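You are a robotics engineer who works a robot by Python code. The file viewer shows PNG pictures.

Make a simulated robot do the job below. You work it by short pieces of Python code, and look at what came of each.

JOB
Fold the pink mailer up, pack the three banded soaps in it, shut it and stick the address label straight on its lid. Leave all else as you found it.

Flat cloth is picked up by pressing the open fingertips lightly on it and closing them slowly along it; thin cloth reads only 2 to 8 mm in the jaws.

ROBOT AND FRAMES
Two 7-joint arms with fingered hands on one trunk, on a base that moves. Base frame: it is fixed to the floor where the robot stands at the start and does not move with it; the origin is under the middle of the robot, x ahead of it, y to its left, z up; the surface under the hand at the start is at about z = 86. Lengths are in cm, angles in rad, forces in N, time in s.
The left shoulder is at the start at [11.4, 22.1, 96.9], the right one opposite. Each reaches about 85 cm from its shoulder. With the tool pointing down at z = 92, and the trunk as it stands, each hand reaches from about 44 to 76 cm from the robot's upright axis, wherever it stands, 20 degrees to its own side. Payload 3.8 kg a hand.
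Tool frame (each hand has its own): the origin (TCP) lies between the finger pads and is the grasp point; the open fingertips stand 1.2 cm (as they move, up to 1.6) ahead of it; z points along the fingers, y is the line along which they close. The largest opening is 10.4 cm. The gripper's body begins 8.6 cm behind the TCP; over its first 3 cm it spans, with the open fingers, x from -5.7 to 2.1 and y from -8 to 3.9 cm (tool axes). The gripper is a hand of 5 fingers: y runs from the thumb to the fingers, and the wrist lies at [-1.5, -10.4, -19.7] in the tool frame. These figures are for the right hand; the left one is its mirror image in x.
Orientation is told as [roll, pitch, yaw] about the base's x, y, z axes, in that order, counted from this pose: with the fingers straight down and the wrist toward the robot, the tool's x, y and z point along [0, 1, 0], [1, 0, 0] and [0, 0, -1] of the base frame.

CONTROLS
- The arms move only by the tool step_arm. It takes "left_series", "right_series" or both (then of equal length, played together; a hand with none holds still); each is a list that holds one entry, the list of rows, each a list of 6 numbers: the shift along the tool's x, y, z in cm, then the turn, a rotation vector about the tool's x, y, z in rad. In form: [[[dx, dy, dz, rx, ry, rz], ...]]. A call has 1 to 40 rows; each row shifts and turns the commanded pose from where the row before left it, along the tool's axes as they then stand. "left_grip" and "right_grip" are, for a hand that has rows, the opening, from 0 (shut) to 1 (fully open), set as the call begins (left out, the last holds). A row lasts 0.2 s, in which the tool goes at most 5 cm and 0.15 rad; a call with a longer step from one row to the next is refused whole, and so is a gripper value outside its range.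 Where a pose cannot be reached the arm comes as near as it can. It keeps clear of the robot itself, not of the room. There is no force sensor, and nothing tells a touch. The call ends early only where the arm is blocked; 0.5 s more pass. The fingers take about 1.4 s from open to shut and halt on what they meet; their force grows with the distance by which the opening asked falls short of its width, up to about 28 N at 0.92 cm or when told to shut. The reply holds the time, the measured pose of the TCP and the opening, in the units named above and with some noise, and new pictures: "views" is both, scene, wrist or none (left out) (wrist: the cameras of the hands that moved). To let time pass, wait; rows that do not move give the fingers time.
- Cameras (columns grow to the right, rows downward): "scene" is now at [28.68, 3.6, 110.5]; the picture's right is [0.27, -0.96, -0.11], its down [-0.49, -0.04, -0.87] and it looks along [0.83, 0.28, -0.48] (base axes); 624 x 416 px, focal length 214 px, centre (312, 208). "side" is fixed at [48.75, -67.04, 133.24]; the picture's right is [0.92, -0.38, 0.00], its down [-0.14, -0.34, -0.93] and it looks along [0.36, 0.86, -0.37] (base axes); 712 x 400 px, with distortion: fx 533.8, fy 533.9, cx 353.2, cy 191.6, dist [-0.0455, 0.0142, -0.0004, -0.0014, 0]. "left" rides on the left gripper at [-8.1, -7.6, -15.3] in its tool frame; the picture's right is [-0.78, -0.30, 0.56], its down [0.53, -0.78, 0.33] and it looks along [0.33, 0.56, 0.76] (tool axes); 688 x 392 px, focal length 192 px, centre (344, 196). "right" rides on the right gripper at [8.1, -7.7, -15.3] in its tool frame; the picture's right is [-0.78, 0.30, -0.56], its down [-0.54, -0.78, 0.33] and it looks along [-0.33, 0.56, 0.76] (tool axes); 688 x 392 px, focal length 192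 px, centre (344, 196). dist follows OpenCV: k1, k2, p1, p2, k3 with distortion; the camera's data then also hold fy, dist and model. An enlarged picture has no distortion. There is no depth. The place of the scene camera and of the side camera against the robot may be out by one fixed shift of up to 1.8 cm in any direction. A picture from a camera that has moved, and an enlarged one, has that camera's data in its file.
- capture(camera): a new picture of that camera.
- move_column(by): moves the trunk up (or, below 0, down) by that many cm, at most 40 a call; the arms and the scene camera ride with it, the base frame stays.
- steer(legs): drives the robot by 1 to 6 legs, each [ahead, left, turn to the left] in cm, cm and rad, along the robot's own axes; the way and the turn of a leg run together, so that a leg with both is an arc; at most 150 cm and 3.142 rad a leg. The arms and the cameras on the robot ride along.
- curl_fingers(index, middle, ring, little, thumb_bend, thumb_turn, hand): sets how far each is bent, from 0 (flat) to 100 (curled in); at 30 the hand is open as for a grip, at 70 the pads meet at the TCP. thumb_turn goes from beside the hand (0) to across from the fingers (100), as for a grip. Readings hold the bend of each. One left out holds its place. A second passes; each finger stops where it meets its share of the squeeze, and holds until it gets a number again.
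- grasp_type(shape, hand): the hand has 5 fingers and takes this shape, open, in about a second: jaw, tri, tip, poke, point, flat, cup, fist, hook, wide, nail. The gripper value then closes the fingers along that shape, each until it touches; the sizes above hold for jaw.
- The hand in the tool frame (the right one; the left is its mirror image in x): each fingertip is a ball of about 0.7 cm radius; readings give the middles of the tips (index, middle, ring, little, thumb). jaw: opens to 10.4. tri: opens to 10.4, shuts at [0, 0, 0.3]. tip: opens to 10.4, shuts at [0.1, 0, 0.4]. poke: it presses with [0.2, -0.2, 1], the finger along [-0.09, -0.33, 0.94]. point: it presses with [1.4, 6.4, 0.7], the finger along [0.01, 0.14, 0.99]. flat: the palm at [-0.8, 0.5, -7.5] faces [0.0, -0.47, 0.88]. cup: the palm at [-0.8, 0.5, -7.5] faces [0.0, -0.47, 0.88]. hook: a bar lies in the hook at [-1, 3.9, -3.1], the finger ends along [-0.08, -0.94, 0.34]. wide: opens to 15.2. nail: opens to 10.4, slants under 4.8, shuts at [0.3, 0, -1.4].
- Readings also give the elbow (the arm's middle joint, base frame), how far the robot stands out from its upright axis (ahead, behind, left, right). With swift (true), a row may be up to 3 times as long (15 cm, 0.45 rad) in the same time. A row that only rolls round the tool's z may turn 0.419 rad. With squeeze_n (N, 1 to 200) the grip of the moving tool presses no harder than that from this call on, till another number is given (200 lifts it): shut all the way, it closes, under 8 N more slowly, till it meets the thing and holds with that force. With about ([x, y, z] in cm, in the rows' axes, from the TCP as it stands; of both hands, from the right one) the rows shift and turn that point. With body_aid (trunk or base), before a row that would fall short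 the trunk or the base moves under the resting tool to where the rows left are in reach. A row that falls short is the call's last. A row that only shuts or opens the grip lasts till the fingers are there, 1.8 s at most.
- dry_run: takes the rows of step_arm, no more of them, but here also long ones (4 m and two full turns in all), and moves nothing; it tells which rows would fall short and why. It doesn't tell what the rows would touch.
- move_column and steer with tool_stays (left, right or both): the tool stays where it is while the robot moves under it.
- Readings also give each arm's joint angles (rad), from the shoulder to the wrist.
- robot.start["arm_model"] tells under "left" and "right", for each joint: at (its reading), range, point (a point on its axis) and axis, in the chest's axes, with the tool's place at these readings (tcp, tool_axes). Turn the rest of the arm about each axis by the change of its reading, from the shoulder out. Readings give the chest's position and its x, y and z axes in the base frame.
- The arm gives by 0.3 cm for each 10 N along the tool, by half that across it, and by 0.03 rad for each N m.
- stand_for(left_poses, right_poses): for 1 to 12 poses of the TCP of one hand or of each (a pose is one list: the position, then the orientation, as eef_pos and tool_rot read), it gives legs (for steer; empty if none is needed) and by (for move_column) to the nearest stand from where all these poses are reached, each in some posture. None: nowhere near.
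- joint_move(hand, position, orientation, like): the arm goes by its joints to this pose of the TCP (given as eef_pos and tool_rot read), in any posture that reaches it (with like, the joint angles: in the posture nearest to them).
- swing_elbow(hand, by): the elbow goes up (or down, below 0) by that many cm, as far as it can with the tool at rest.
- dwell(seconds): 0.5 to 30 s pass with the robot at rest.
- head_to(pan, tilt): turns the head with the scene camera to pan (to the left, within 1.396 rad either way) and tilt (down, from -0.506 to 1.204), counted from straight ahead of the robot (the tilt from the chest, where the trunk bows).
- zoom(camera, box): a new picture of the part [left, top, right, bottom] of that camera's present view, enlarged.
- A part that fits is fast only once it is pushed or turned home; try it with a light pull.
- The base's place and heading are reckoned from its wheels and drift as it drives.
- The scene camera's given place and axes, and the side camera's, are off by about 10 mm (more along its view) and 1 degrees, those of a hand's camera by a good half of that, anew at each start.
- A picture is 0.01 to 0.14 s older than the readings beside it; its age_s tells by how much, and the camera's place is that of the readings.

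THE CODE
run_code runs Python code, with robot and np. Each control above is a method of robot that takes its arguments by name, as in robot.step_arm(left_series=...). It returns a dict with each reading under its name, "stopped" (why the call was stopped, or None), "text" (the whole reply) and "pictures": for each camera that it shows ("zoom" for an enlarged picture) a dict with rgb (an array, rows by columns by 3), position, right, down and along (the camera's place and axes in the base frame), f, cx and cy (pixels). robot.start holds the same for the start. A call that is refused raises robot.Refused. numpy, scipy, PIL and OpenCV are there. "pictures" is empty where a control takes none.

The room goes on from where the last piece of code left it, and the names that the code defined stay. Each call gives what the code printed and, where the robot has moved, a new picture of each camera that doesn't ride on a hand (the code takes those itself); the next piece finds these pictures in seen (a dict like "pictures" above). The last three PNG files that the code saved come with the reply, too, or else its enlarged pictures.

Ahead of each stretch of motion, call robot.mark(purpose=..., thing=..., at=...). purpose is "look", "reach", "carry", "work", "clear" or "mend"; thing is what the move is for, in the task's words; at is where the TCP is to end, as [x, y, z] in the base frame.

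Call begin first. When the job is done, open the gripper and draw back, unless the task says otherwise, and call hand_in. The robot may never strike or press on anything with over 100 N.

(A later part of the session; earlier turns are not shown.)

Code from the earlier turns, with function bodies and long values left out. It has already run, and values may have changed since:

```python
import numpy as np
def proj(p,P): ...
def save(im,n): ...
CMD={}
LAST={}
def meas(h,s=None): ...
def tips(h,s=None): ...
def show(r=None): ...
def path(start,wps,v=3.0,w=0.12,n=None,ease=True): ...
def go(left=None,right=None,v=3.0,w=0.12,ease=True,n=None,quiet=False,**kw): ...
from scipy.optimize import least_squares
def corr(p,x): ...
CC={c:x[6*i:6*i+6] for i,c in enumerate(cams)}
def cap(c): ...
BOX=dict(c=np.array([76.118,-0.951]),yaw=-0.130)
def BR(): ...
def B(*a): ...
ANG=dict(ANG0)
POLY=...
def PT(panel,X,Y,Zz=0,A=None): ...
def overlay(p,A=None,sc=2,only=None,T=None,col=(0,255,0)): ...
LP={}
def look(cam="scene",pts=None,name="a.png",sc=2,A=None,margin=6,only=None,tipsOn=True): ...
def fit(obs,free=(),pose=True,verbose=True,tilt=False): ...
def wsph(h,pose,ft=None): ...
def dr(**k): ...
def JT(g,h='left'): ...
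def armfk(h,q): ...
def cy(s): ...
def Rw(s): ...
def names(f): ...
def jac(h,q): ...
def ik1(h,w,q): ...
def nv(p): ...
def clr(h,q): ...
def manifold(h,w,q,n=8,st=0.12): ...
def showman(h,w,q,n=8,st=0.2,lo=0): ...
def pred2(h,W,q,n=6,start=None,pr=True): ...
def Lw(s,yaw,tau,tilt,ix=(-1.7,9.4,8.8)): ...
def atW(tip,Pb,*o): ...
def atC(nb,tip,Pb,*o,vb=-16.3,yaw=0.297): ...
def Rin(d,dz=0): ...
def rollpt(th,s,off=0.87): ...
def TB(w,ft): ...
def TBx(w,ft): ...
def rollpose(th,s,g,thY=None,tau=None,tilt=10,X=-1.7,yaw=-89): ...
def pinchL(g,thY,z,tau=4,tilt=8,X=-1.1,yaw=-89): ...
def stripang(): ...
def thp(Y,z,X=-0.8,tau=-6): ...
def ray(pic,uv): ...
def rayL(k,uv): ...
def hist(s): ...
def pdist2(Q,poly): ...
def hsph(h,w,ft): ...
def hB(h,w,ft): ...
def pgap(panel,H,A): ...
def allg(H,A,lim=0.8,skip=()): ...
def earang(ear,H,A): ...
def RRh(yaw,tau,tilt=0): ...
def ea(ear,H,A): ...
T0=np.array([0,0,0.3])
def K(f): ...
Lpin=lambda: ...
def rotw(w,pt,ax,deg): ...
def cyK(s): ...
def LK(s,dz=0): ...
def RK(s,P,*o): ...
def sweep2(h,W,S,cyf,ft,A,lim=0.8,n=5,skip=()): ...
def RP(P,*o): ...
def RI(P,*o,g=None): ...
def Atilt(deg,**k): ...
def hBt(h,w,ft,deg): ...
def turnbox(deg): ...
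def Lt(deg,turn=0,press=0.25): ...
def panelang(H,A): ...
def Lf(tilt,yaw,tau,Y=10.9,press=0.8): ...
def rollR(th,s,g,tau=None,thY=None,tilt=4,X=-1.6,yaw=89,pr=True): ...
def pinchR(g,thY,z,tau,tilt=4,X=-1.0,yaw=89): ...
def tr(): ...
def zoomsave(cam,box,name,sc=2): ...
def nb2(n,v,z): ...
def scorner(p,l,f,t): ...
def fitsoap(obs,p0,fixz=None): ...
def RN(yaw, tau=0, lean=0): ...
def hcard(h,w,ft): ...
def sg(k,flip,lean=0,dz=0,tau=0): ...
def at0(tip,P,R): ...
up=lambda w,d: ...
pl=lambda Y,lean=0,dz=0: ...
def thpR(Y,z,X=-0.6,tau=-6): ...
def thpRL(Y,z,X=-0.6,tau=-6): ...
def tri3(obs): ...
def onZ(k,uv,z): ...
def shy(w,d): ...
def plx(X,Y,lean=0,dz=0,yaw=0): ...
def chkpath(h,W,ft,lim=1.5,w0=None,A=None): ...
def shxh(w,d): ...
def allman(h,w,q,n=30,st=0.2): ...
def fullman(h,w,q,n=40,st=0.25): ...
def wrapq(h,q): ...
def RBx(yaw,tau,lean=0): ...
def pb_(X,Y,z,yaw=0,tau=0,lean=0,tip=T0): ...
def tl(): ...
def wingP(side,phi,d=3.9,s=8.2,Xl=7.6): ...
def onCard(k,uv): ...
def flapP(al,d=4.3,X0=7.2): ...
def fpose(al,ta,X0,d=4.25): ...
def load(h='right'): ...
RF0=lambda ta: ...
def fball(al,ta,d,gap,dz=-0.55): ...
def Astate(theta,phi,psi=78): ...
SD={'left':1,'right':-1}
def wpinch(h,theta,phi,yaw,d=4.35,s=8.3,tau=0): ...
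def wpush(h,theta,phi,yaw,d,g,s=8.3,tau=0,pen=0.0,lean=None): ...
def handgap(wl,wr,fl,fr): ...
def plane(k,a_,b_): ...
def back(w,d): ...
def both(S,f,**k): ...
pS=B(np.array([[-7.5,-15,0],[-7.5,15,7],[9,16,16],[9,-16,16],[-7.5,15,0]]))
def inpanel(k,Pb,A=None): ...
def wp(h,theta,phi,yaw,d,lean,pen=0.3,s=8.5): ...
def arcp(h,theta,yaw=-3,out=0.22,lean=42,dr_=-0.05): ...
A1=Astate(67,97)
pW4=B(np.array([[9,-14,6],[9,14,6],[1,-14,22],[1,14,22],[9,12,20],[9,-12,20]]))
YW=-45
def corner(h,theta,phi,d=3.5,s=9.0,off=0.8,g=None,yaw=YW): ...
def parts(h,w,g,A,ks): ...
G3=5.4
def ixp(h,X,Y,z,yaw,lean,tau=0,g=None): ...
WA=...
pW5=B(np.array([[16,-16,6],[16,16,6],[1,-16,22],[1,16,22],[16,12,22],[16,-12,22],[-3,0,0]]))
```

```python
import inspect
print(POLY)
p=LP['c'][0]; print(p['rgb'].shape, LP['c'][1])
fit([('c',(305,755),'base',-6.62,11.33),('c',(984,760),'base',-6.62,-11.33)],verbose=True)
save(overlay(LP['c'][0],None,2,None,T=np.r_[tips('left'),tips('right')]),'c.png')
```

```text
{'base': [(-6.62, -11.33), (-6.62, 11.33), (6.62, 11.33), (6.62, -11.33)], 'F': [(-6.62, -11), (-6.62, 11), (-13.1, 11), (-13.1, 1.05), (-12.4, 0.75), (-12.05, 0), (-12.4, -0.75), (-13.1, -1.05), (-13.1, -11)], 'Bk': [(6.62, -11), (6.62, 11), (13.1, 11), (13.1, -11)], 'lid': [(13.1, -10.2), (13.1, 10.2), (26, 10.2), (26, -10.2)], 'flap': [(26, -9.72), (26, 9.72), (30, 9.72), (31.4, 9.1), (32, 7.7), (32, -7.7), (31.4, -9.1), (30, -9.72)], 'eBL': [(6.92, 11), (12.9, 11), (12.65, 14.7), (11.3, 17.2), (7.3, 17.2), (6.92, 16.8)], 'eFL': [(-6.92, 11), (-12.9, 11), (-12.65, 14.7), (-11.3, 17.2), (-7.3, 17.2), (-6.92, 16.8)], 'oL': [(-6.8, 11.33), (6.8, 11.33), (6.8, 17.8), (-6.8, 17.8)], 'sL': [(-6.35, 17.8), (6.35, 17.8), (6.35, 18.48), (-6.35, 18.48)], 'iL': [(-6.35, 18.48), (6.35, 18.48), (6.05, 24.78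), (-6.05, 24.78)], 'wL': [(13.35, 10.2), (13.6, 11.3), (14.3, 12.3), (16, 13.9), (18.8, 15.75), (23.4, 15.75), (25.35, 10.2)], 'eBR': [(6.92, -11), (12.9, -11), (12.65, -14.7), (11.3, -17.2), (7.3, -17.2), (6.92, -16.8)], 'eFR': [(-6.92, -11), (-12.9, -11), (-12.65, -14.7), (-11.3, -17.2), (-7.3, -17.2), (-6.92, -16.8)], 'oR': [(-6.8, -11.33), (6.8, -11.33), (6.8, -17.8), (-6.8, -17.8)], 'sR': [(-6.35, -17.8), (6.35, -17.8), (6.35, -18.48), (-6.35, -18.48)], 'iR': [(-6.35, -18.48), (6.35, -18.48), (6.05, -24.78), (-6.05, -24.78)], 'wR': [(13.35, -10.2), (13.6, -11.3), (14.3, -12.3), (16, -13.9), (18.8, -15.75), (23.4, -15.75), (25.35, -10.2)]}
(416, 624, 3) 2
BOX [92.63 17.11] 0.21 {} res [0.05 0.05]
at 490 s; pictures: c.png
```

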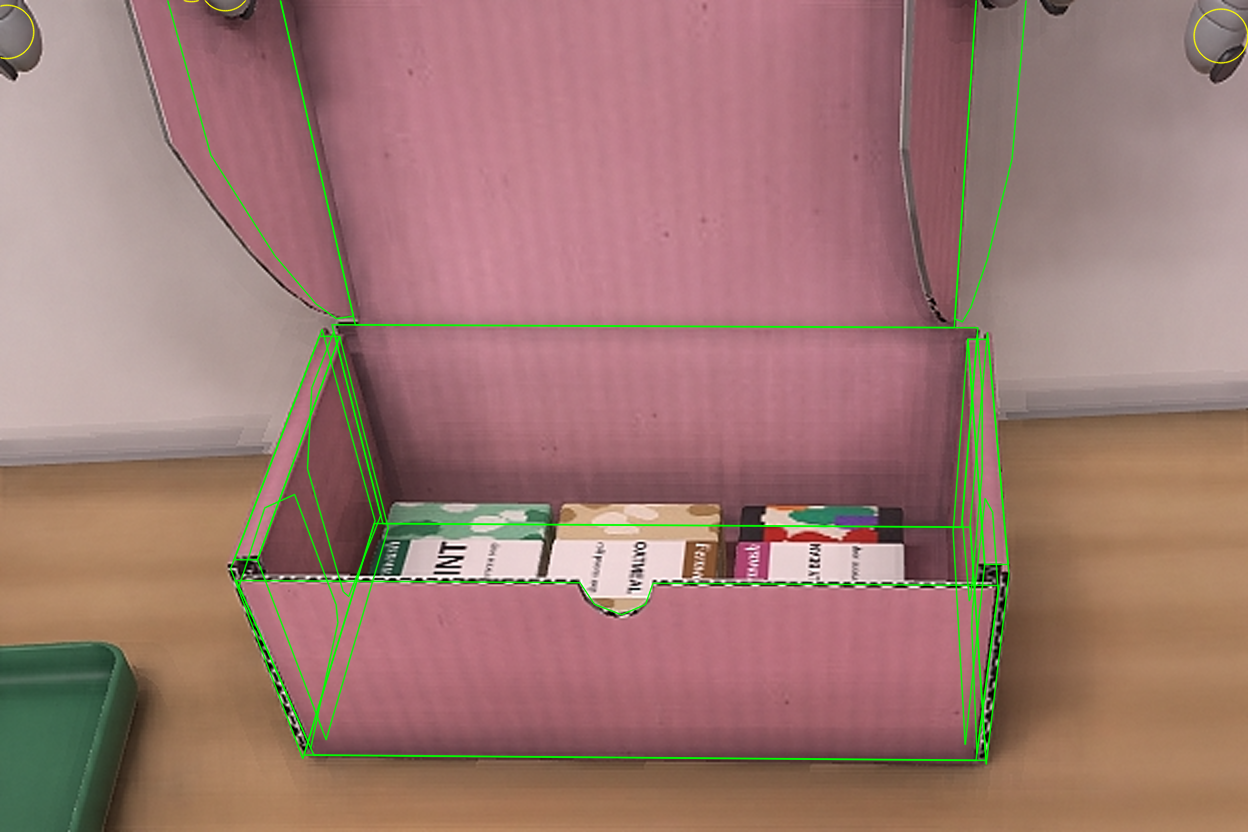

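```python
fit([('c',(305,755),'base',-6.62,11.33),('c',(984,760),'base',-6.62,-11.33),('c',(243,578),'F',-13.1,11),('c',(991,585),'F',-13.1,-11),('c',(977,332),'Bk',13.1,-11),('c',(167,142),'wL',18.8,15.75),('c',(903,150),'wR',18.8,-15.75)],free=('wL','wR','F','Bk'))
tl();tr()
print('NB of box c',nb2(np.r_[BOX['c'],0]) if 0 else BOX['c']@np.array([0.954,0.30]),BOX['c']@np.array([-0.30,0.954]))
pp=B([[-7,18,0],[-7,-18,0],[8,18,26],[8,-18,26],[0,18,26],[0,-18,26]])
look('scene',pp,'c.png',2,only=['lid','flap','wL','wR','base'])
look('side',pp,'d.png',2,only=['lid','flap','wL','wR','base'])
p=corr(cap('left'),CC['left']); LP['a']=(p,2); save(overlay(p,None,2,['lid','flap','wL'],T=tips('left')),'a.png')
```

```text
BOX [92.59 17.09] 0.2048 {'wL': 59.1, 'wR': 112.7, 'F': 84.9, 'Bk': 84.6} res [0.07 0.07 0.21 0.19 0.16 0.03 0.01]
[[6.15, 11.07, 15.31], [7.3, 12.37, 15.16], [8.36, 13.62, 15.22], [9.58, 14.89, 16.27], [1.63, 15.61, 15.7]] 4.92
[[6.98, -11.06, 15.41], [7.78, -12.6, 15.19], [8.82, -13.91, 15.4], [10.08, -14.88, 16.32], [1.74, -16.14, 15.69]] 5.48
NB of box c 93.46034663471818 -11.47477468295796
at 490 s; pictures: c.png, d.png, a.png
```

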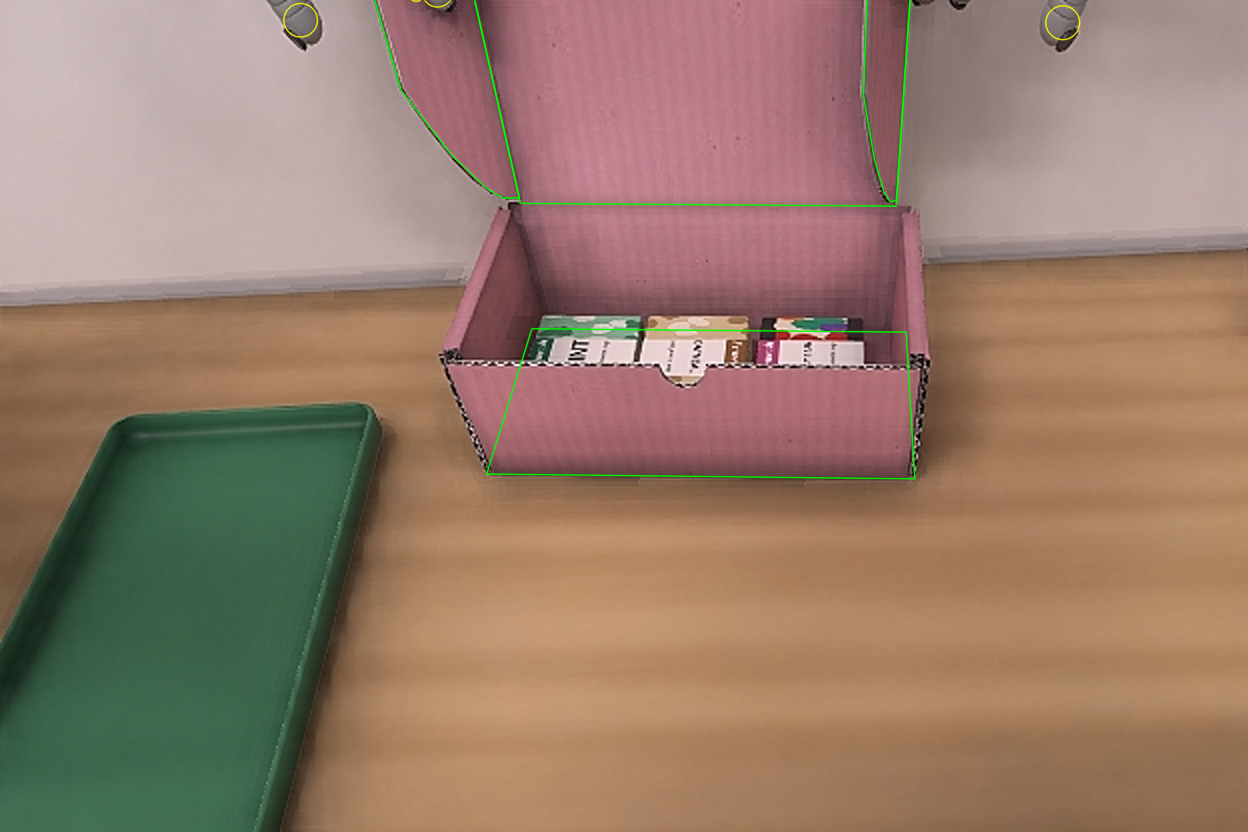

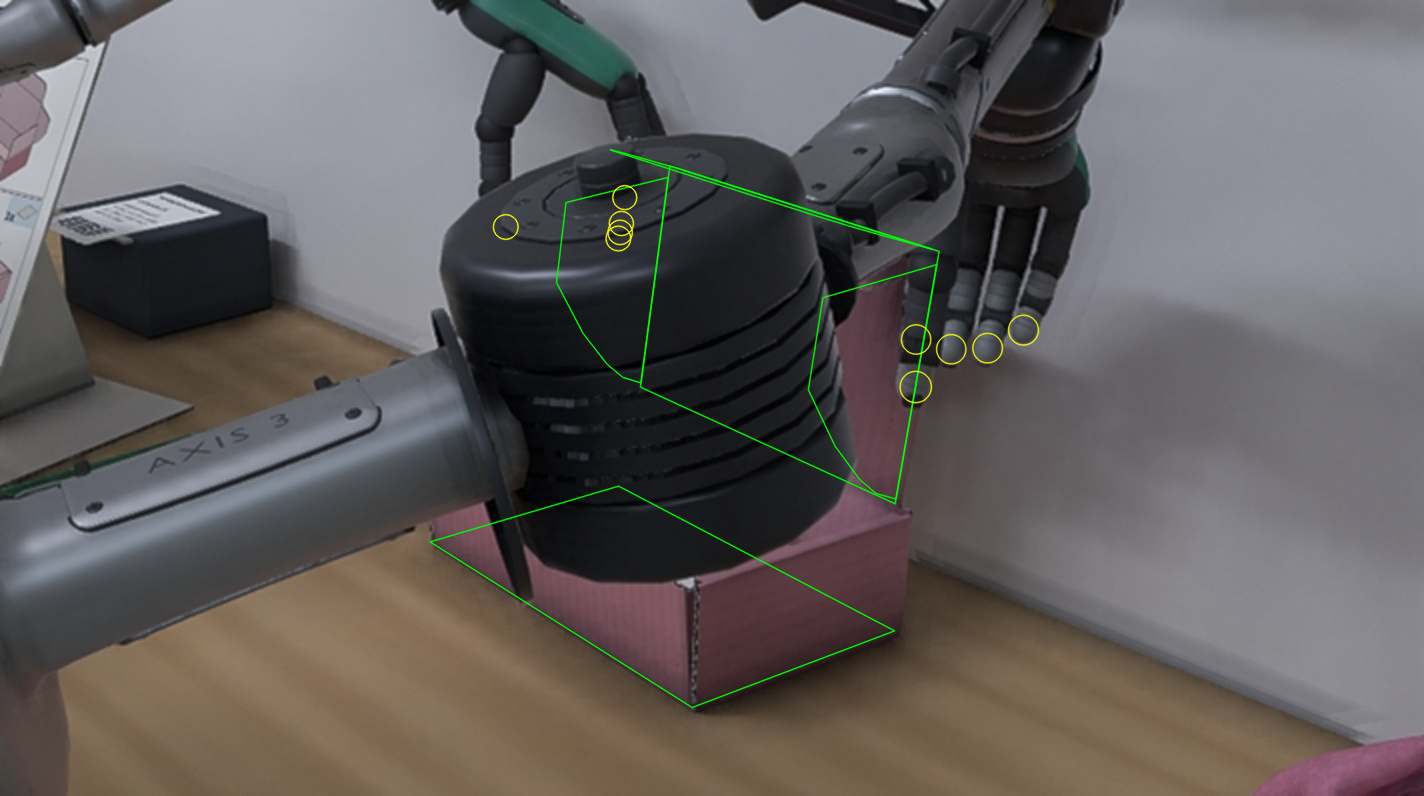

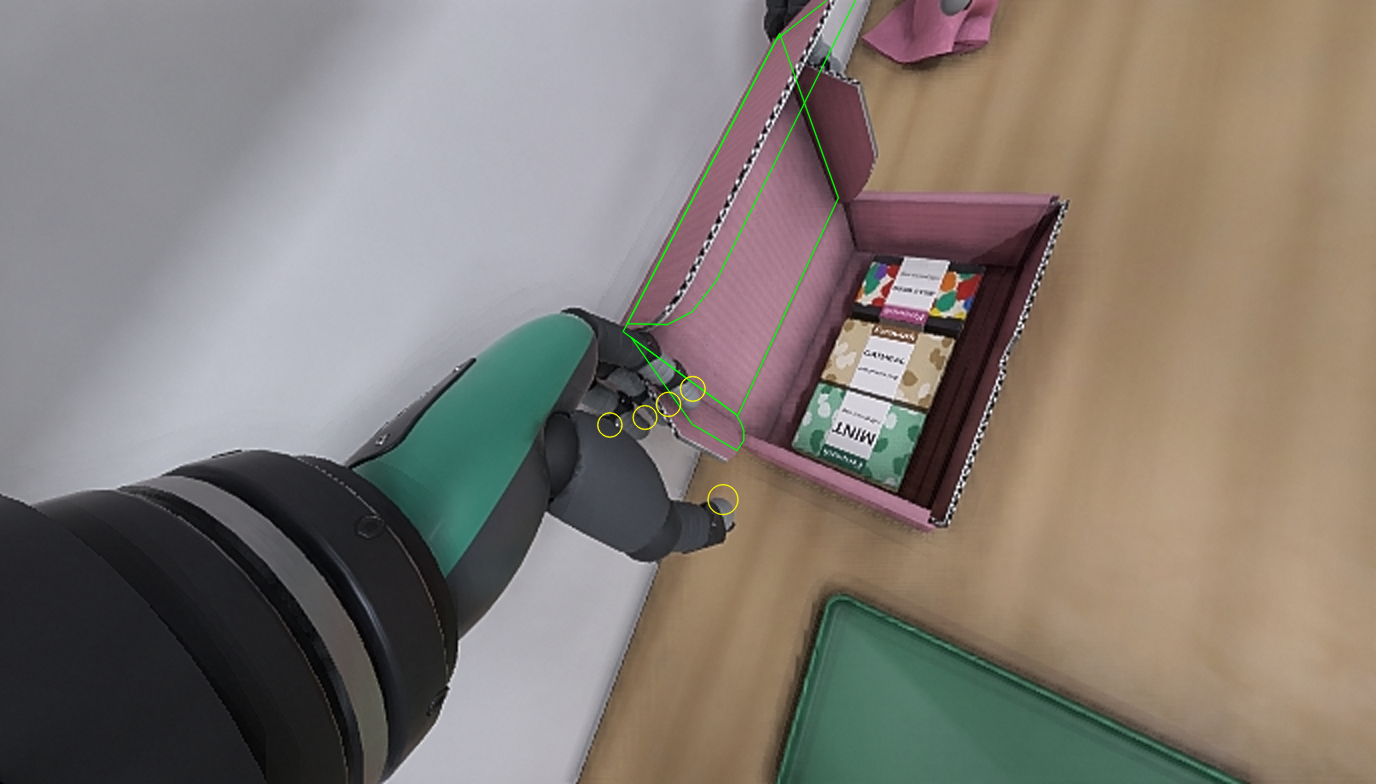

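```python
pz=B([[0,8,8],[11,16,22],[11,8,22],[0,16,8]])
look('left',pz,'a.png',2,only=['lid','flap','wL'])
p=corr(cap('right'),CC['right']); LP['b']=(p,2); save(overlay(p,None,2,['lid','flap','wR','wL'],T=tips('right')),'b.png')
pz=B([[0,-8,8],[11,-16,22],[11,-8,22],[0,-16,8]])
look('right',pz,'e.png',2,only=['lid','flap','wR'])
```

```text
at 490 s; pictures: a.png, b.png, e.png
```

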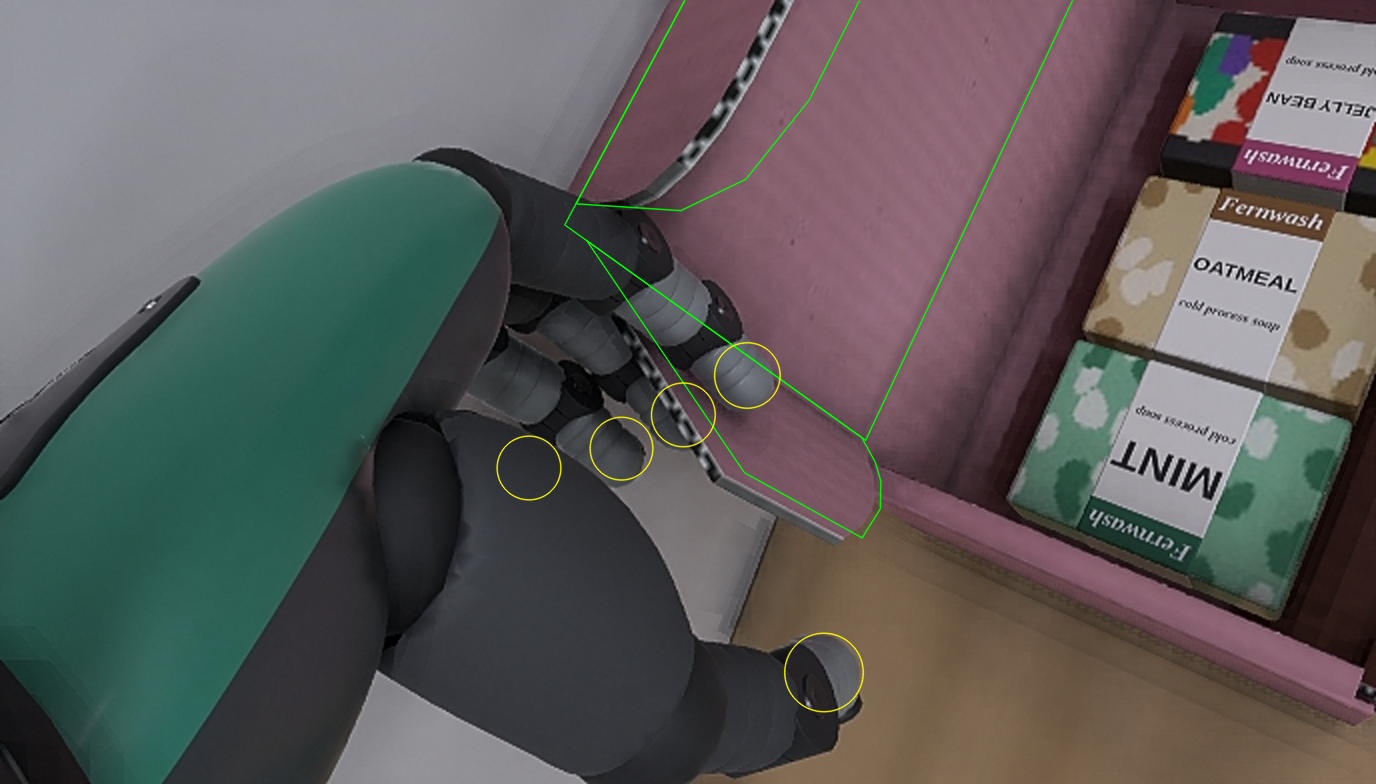

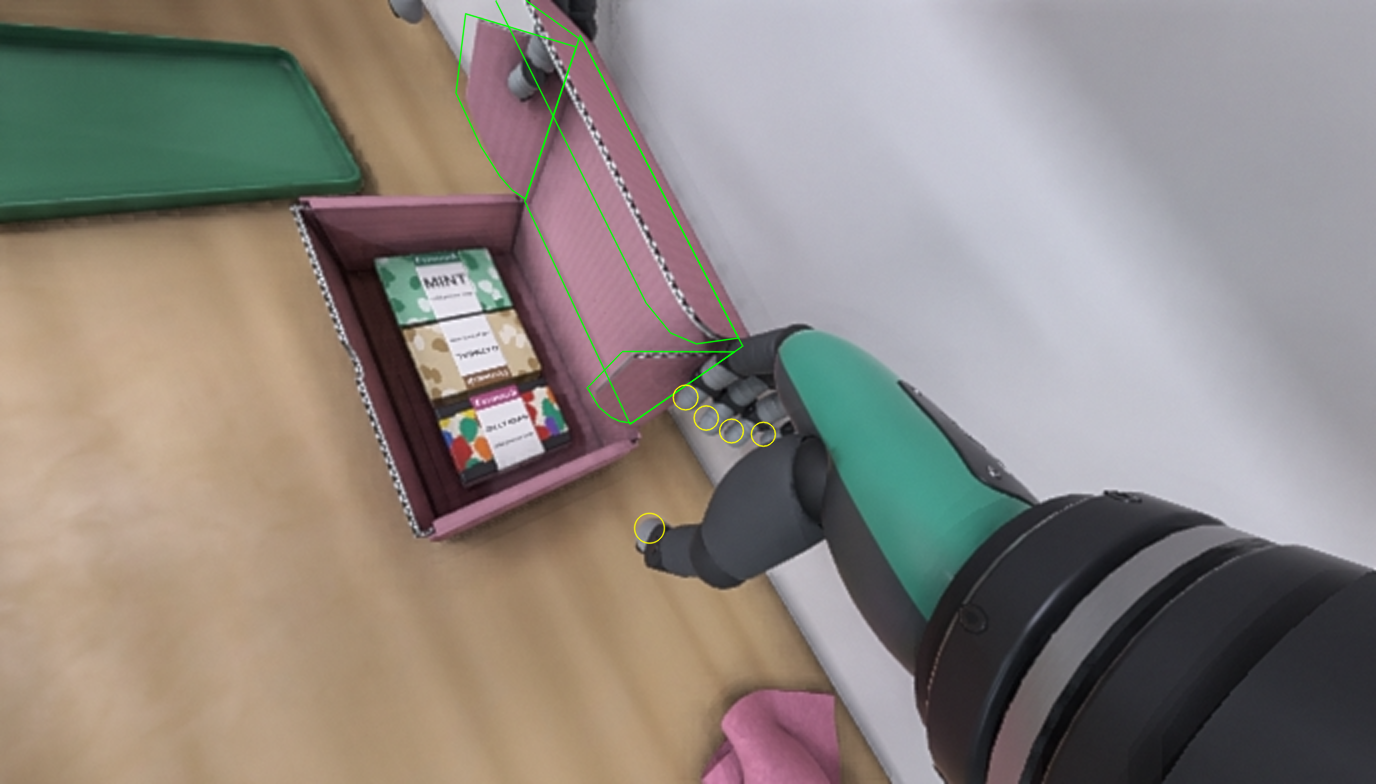

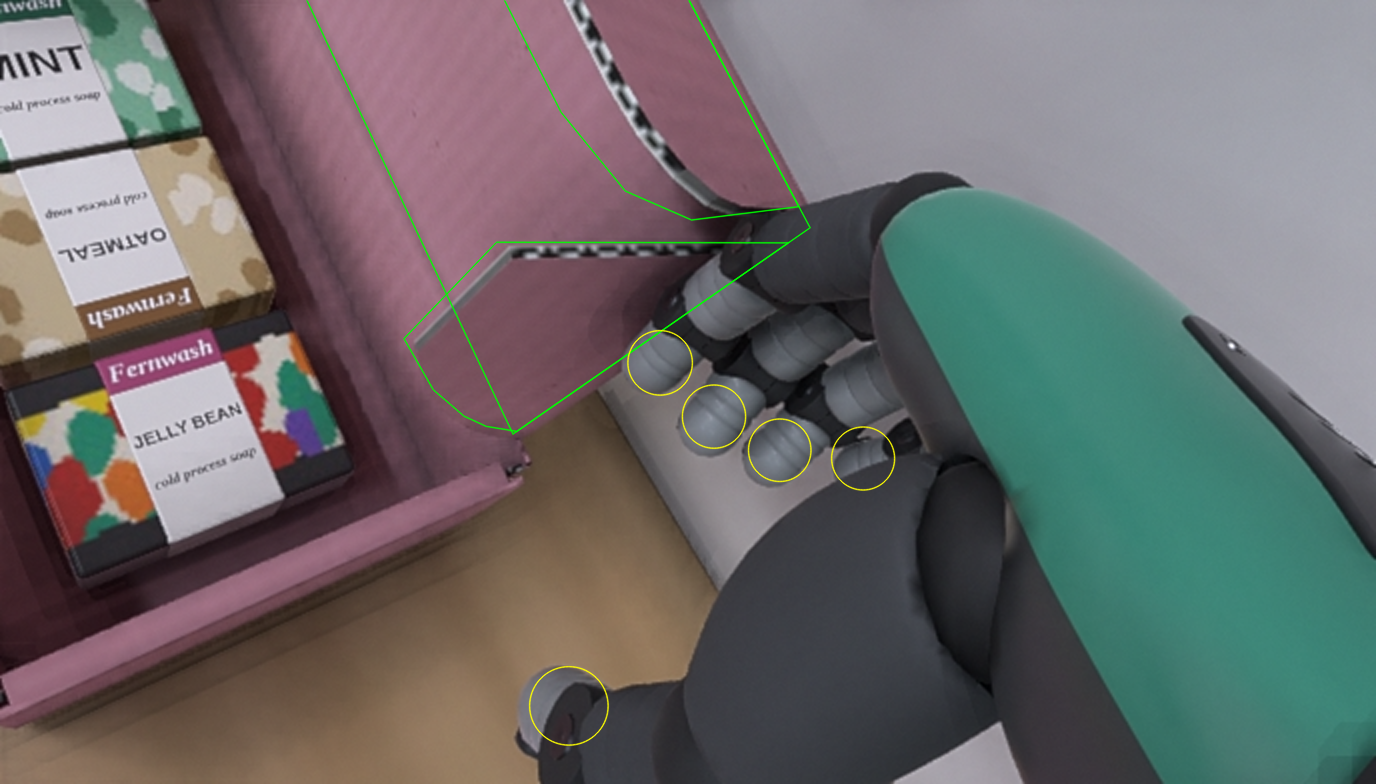

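```python
def edgefit(obs,free,extra=[]):
    "obs: (letter,uv,panel,[poly pts])"
    def f(x):
        A={**ANG,**dict(zip(free,x))};out=[]
        for L,uv,pan,poly in obs:
            p,sc=LP[L];W=np.array([B(PT(pan,X_,Y_,0,A)) for X_,Y_ in poly]);U=np.array([proj(p,w_) for w_ in W])*sc
            best=1e9
            for i in range(len(U)-1):
                d=U[i+1]-U[i];t=np.clip((np.array(uv)-U[i])@d/(d@d),0,1);e=np.linalg.norm(np.array(uv)-U[i]-t*d)
                if e<best: best=e;dep=((W[i]+(W[i+1]-W[i])*t)-p['position'])@p['along']
            out.append(best/sc*dep/p['f'])
        return np.array(out)
    s=least_squares(f,[ANG[k] for k in free]);print(dict(zip(free,s.x.round(1))),s.fun.round(2));return dict(zip(free,s.x))
FE=[(26,9.72),(30,9.72),(31.4,9.1),(32,7.7),(32,-7.7),(31.4,-9.1),(30,-9.72),(26,-9.72)]
CR=[(26,10.2),(26,-10.2)]
o=edgefit([('e',(572,0),'flap',FE),('e',(603,70),'flap',FE),('e',(645,135),'flap',FE),('e',(690,185),'flap',FE),('a',(785,0),'flap',FE),('a',(745,75),'flap',FE),('a',(690,160),'flap',FE),('b',(600,130),'flap',FE),('e',(700,0),'lid',CR),('e',(780,150),'lid',CR),('a',(670,0),'lid',CR),('a',(590,140),'lid',CR)],('lid','flap'))
print(ANG['lid'],ANG['Bk'])
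print(load('left'),load('right'))
show()
```

```text
{'lid': np.float64(-4.7), 'flap': np.float64(72.2)} [0.06 0.13 0.16 0.18 0.02 0.02 0.09 0.52 0.05 0.06 0.01 0.09]
-2.7426142002144562 84.64232235361095
(array([0., 0., 0.]), array([0., 0., 0.])) (array([0., 0., 0.]), array([0., 0., 0.]))
t 489.6 stopped: stopped in row 12 (left hand): the arm was blocked; the commanded pose is now the measured one
left [93.92, 31.24, 102.22] [-0.124, 0.052, -0.473] err [0. 0. 0.] gap 4.92 bend [51.0, 51.0, 52.0, 52.0, 51.0, 100.0] elbow [56.55, 39.48, 110.27] q [1.77, 0.5, -1.03, 0.9, 1.52, -1.44, -0.29]
right [99.82, 4.39, 102.25] [0.12, 0.044, 0.883] err [0. 0. 0.] gap 5.48 bend [47.0, 50.0, 50.0, 49.0, 50.0, 100.0] elbow [71.05, -24.9, 116.24] q [2.05, 0.44, -1.66, 0.95, 1.95, -1.16, -0.13]
at 490 s; pictures: none, as the robot has not moved
```

```python
ANG.update(lid=-4.7,flap=72.2)
print(parts('left',CMD['left'],4.9,ANG,['wL','lid','flap']))
print(parts('right',CMD['right'],5.5,ANG,['wR','lid','flap']))
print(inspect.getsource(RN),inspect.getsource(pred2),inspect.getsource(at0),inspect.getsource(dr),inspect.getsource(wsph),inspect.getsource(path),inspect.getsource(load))
print(T0,YW,G3)
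```

```text
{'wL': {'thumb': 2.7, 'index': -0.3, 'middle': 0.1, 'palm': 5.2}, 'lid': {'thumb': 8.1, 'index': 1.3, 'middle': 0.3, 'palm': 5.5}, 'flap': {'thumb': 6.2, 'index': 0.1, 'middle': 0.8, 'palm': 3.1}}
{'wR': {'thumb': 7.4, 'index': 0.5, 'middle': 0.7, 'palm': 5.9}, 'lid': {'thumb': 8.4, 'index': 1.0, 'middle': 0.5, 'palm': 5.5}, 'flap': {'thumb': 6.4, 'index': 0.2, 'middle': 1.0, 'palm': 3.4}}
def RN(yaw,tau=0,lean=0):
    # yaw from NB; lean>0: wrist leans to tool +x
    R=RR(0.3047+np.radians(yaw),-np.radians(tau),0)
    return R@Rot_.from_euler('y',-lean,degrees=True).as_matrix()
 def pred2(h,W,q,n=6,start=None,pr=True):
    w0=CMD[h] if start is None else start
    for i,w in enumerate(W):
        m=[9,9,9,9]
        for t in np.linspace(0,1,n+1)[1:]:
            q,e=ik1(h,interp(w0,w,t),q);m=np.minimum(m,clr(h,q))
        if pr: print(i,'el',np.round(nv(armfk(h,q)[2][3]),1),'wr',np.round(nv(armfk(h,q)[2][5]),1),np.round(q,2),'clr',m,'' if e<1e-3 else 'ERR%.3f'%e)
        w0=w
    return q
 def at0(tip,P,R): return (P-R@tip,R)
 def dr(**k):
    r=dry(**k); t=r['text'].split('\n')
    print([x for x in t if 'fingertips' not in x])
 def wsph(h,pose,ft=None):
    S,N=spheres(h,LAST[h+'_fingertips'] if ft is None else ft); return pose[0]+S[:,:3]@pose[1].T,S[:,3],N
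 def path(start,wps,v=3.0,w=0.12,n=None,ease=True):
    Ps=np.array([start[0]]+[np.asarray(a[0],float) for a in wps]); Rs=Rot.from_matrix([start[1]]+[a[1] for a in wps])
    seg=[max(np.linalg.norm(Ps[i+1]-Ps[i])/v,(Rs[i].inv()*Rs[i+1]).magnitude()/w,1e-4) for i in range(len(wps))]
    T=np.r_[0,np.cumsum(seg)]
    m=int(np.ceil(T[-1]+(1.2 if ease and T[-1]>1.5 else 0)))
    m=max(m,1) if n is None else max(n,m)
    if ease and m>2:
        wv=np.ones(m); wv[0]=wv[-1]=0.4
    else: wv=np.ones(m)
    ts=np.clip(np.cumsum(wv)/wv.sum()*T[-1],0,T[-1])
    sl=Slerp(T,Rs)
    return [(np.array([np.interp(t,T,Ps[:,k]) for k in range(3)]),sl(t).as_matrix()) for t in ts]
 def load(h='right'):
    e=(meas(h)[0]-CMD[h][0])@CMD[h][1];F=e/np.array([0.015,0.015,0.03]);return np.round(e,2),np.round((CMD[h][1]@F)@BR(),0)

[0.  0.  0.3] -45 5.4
at 490 s; pictures: none, as the robot has not moved
```

```python
def shB(w,dX,dY,dz): return (w[0]+BR()@np.array([dX,dY,dz],float),w[1])
qL=np.array(LAST['left_joint angles']);qR=np.array(LAST['right_joint angles'])
w1=shB(CMD['left'],-4.6,1.6,1.0)
w2=pb_(-5.5,10.5,14.0,-12,15,3)
w3=pb_(-7.8,3.5,9.8,0,30,0)
w4=pb_(-7.05,2.5,4.9,0,30,0)
A_={**ANG,'wL':77}
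chkpath('left',[w1,w2,w3,w4],JT(4.9/10.4),2.0,A=A_)
q=pred2('left',[w1,w2,w3,w4,shB(w4,-4.5,0,0)],qL)
print([handgap(w,CMD['right'],JT(.47),JT(.52,'right')) for w in (w1,w2,w3,w4,shB(w4,-4.5,0,0))])
for th in (90,75,65,56,50):
    print(th,allg(hB('left',w4,JT(0.03)),Astate(th,88,72),4,skip=('F','base','eFL','iL','oL','sL')),handgap(w4,corner('right',th,93),JT(.03),JT(.52,'right')))
```

```text
{'lid': (0.3, 'middle'), 'flap': (0.1, 'index'), 'wL': (-0.8, 'index')}
{'wL': (1.0, 'middle')}
{}
{'F': (1.8, 'little')}
0 el [ 63.6  25.5 109. ] wr [ 90.6  13.1 123.1] [ 1.71  0.68 -1.    1.2   1.55 -1.48 -0.16] clr [9.  9.  4.5 6.4] 
1 el [ 58.   32.4 106. ] wr [ 75.3   6.6 117. ] [ 1.54  0.98 -1.05  2.01  0.99 -1.2   0.79] clr [9.  9.  5.1 9. ] 
2 el [ 61.1  27.9 102.2] wr [ 67.2  -3.8 108.3] [ 1.43  0.79 -1.25  2.23  0.28 -1.47  1.31] clr [8.8 9.  8.6 9. ] 
3 el [ 61.   27.1 100.2] wr [ 67.9  -4.9 103.4] [ 1.36  0.75 -1.33  2.17  0.15 -1.41  1.37] clr [6.2 8.  7.6 9. ] 
4 el [60.1 28.1 99.9] wr [ 63.4  -4.4 103.4] [ 1.33  0.79 -1.34  2.32  0.12 -1.52  1.4 ] clr [6.2 7.7 7.7 9. ] 
[(21.9, 'index'), (19.2, 'cam'), (17.5, 'index'), (17.0, 'index'), (20.3, 'index')]
90 {} (15.7, 'index')
75 {} (11.8, 'cam')
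65 {} (6.7, 'cam')
56 {'flap': (2.4, 'middle')} (2.1, 'cam')
50 {'flap': (0.8, 'middle')} (-0.8, 'cam')
at 490 s; pictures: none, as the robot has not moved
```

```python
robot.mark(purpose='mend',thing='left wing of the pink mailer, caught between the fingers',at=list(map(float,w1[0])))
go(left=[w1],right=[shB(CMD['right'],0,-1.1,0)],v=1.3,quiet=True)
tl();tr()
pp=B([[-8,16,0],[-8,-16,0],[9,16,16],[9,-16,16]])
look('scene',pp,'c.png',2,only=['lid','flap','wL','wR','base','F'])
p=corr(cap('left'),CC['left']); LP['a']=(p,2); save(overlay(p,None,2,['lid','flap','wL','wR'],T=tips('left')),'a.png')
p=corr(cap('right'),CC['right']); LP['b']=(p,2); save(overlay(p,None,2,['lid','flap','wL','wR'],T=tips('right')),'b.png')
```

```text
[[1.4, 12.27, 16.39], [2.5, 13.68, 16.19], [3.54, 14.85, 16.42], [4.89, 15.92, 17.43], [-3.03, 16.85, 16.87]] 4.86
[[6.64, -11.65, 15.39], [7.65, -13.0, 15.34], [8.73, -14.28, 15.58], [10.02, -15.2, 16.51], [1.71, -16.7, 15.9]] 5.47
at 492 s; pictures: scene, side, c.png, a.png, b.png
```

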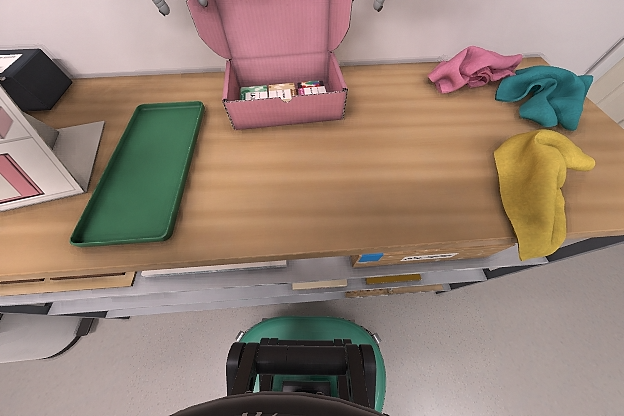

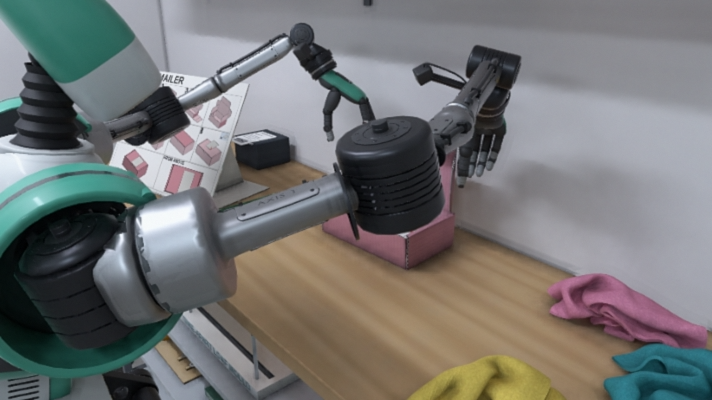

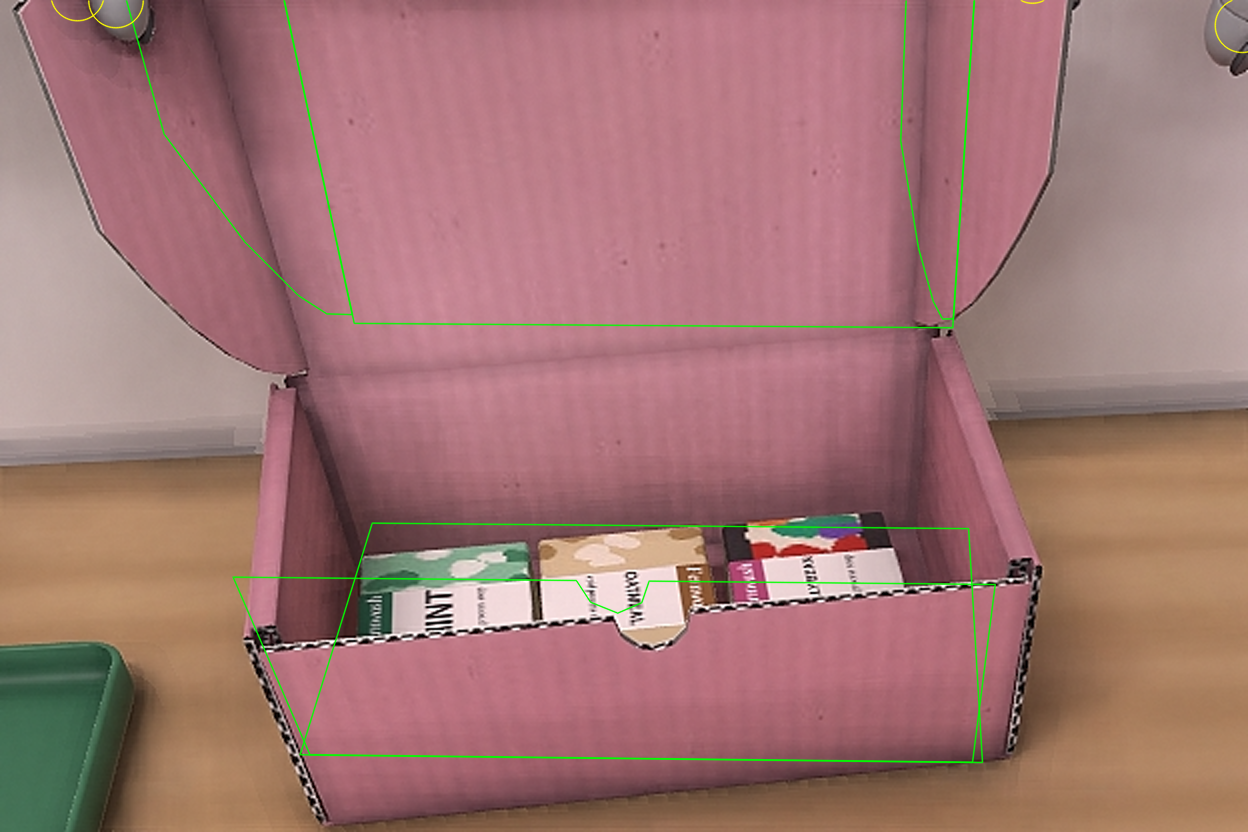

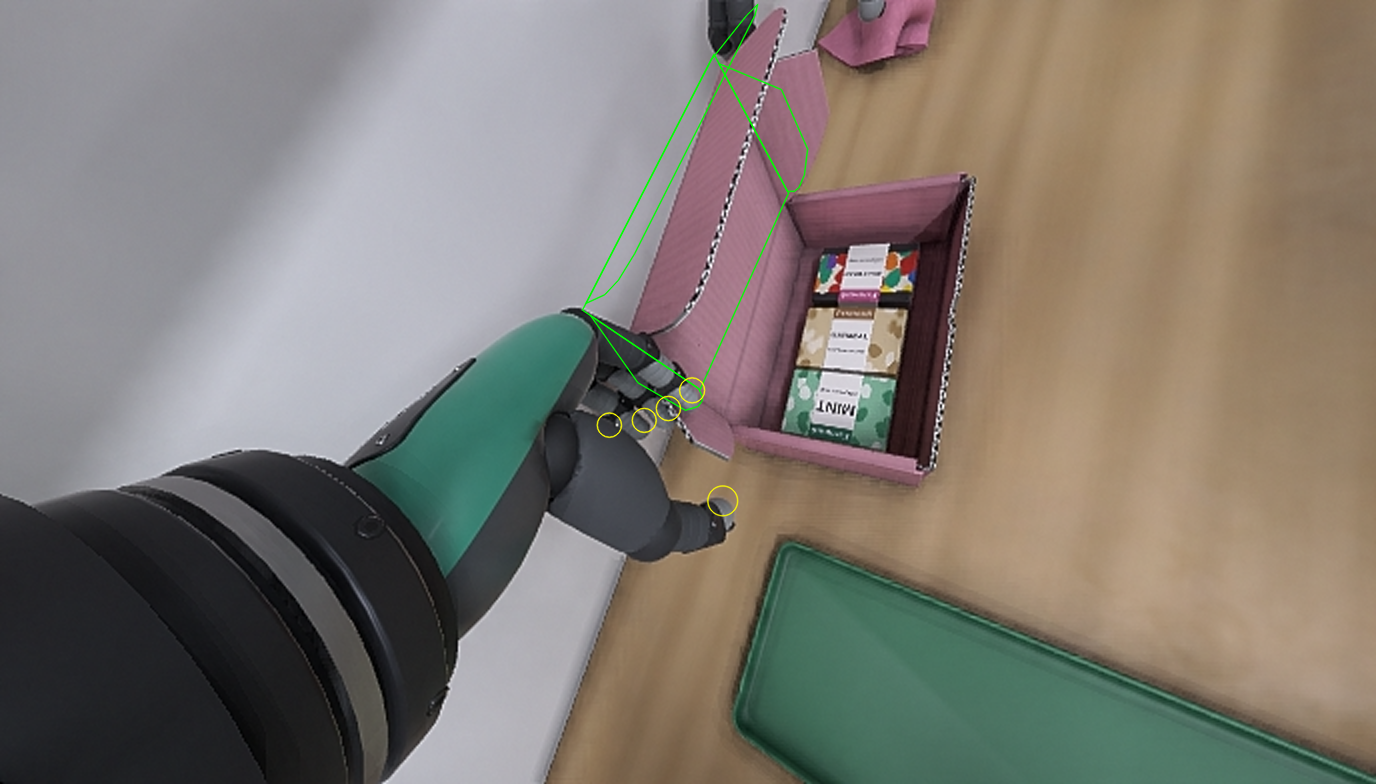

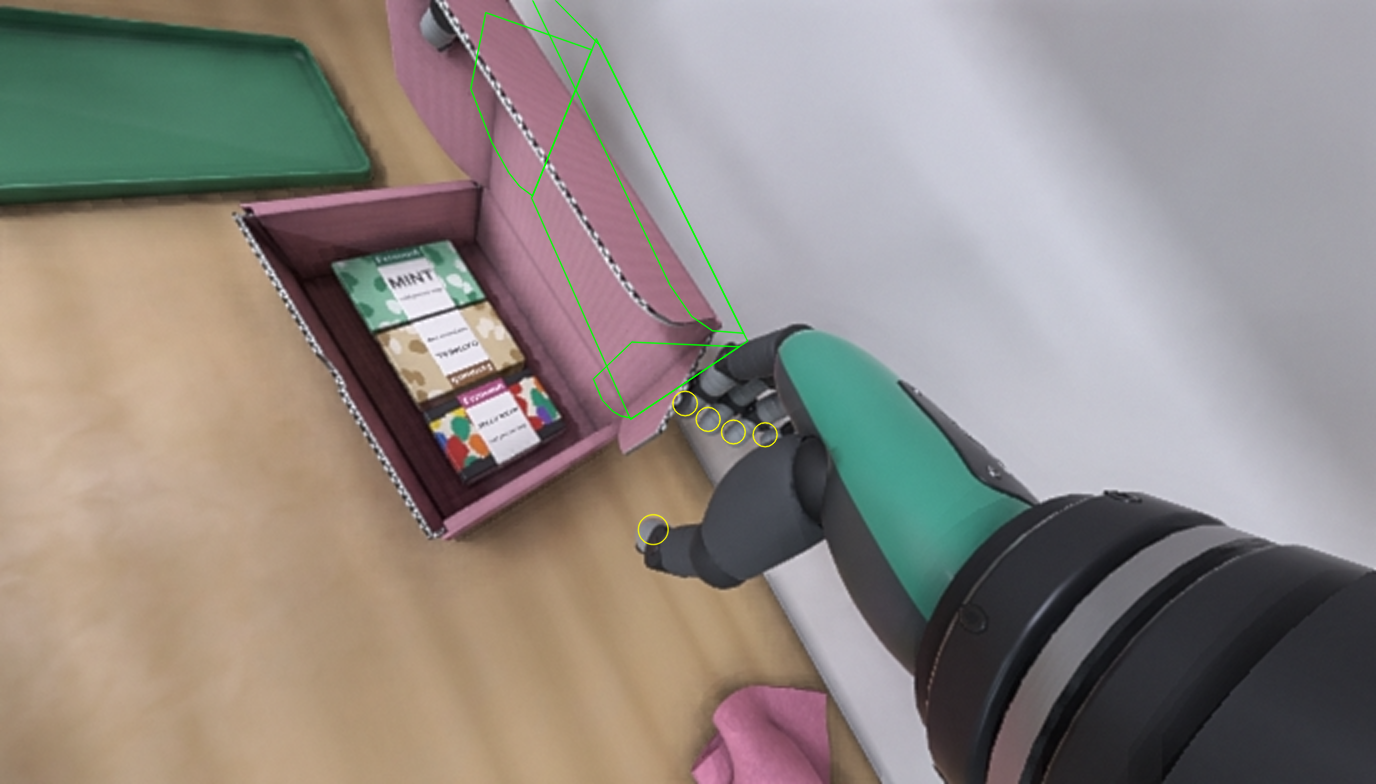

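```python
fit([('c',(326,824),'base',-6.62,11.33),('c',(1013,757),'base',-6.62,-11.33),('c',(258,647),'F',-13.1,11),('c',(1026,580),'F',-13.1,-11),('c',(938,331),'Bk',13.1,-11),('c',(97,229),'wL',18.8,15.75),('c',(15,8),'wL',23.4,15.75),('c',(1054,172),'wR',18.8,-15.75),('b',(721,322),'lid',26,-10.2),('a',(633,332),'lid',26,10.2),('b',(667,425),'wR',23.4,-15.75),('b',(621,453),'wR',18.8,-15.75)],free=('wL','wR','F','Bk','lid'))
o=edgefit([('b',(470,55),'flap',FE),('b',(545,160),'flap',FE),('b',(600,243),'flap',FE),('b',(648,310),'flap',FE),('a',(765,80),'flap',FE),('a',(735,180),'flap',FE),('a',(705,280),'flap',FE)],('flap',));ANG.update(o)
tl();tr()
print(parts('left',CMD['left'],4.9,ANG,['wL','lid','flap']))
pz=B([[1,9,13],[9,15,21],[9,9,21],[1,15,13]])
look('left',pz,'a.png',2,only=[],tipsOn=False)
look('right',pz,'e.png',2,only=[],tipsOn=False)
look('side',B([[0,16,12],[0,8,26],[10,16,26],[10,8,12]]),'d.png',2,only=[],tipsOn=False)
```

```text
BOX [91.   16.59] 0.3725 {'wL': 49.9, 'wR': 58.3, 'F': 86.0, 'Bk': 83.4, 'lid': 3.9} res [0.16 0.08 0.04 0.3  0.23 0.12 0.22 0.24 0.25 0.41 0.47 0.23]
{'flap': np.float64(66.7)} [0.08 0.12 0.14 0.02 0.01 0.02 0.16]
[[5.09, 11.74, 16.39], [6.41, 12.95, 16.19], [7.63, 13.93, 16.42], [9.15, 14.76, 17.43], [1.48, 17.0, 16.87]] 4.86
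[[6.26, -12.71, 15.39], [7.03, -14.21, 15.34], [7.89, -15.65, 15.58], [9.0, -16.78, 16.51], [0.57, -16.87, 15.9]] 5.47
{'wL': {'thumb': 3.3, 'index': -0.7, 'middle': 0.8, 'palm': 6.4}, 'lid': {'thumb': 8.7, 'index': 1.3, 'middle': 1.0, 'palm': 6.2}, 'flap': {'thumb': 7.7, 'index': 0.8, 'middle': 1.5, 'palm': 4.6}}
at 492 s; pictures: a.png, e.png, d.png
```

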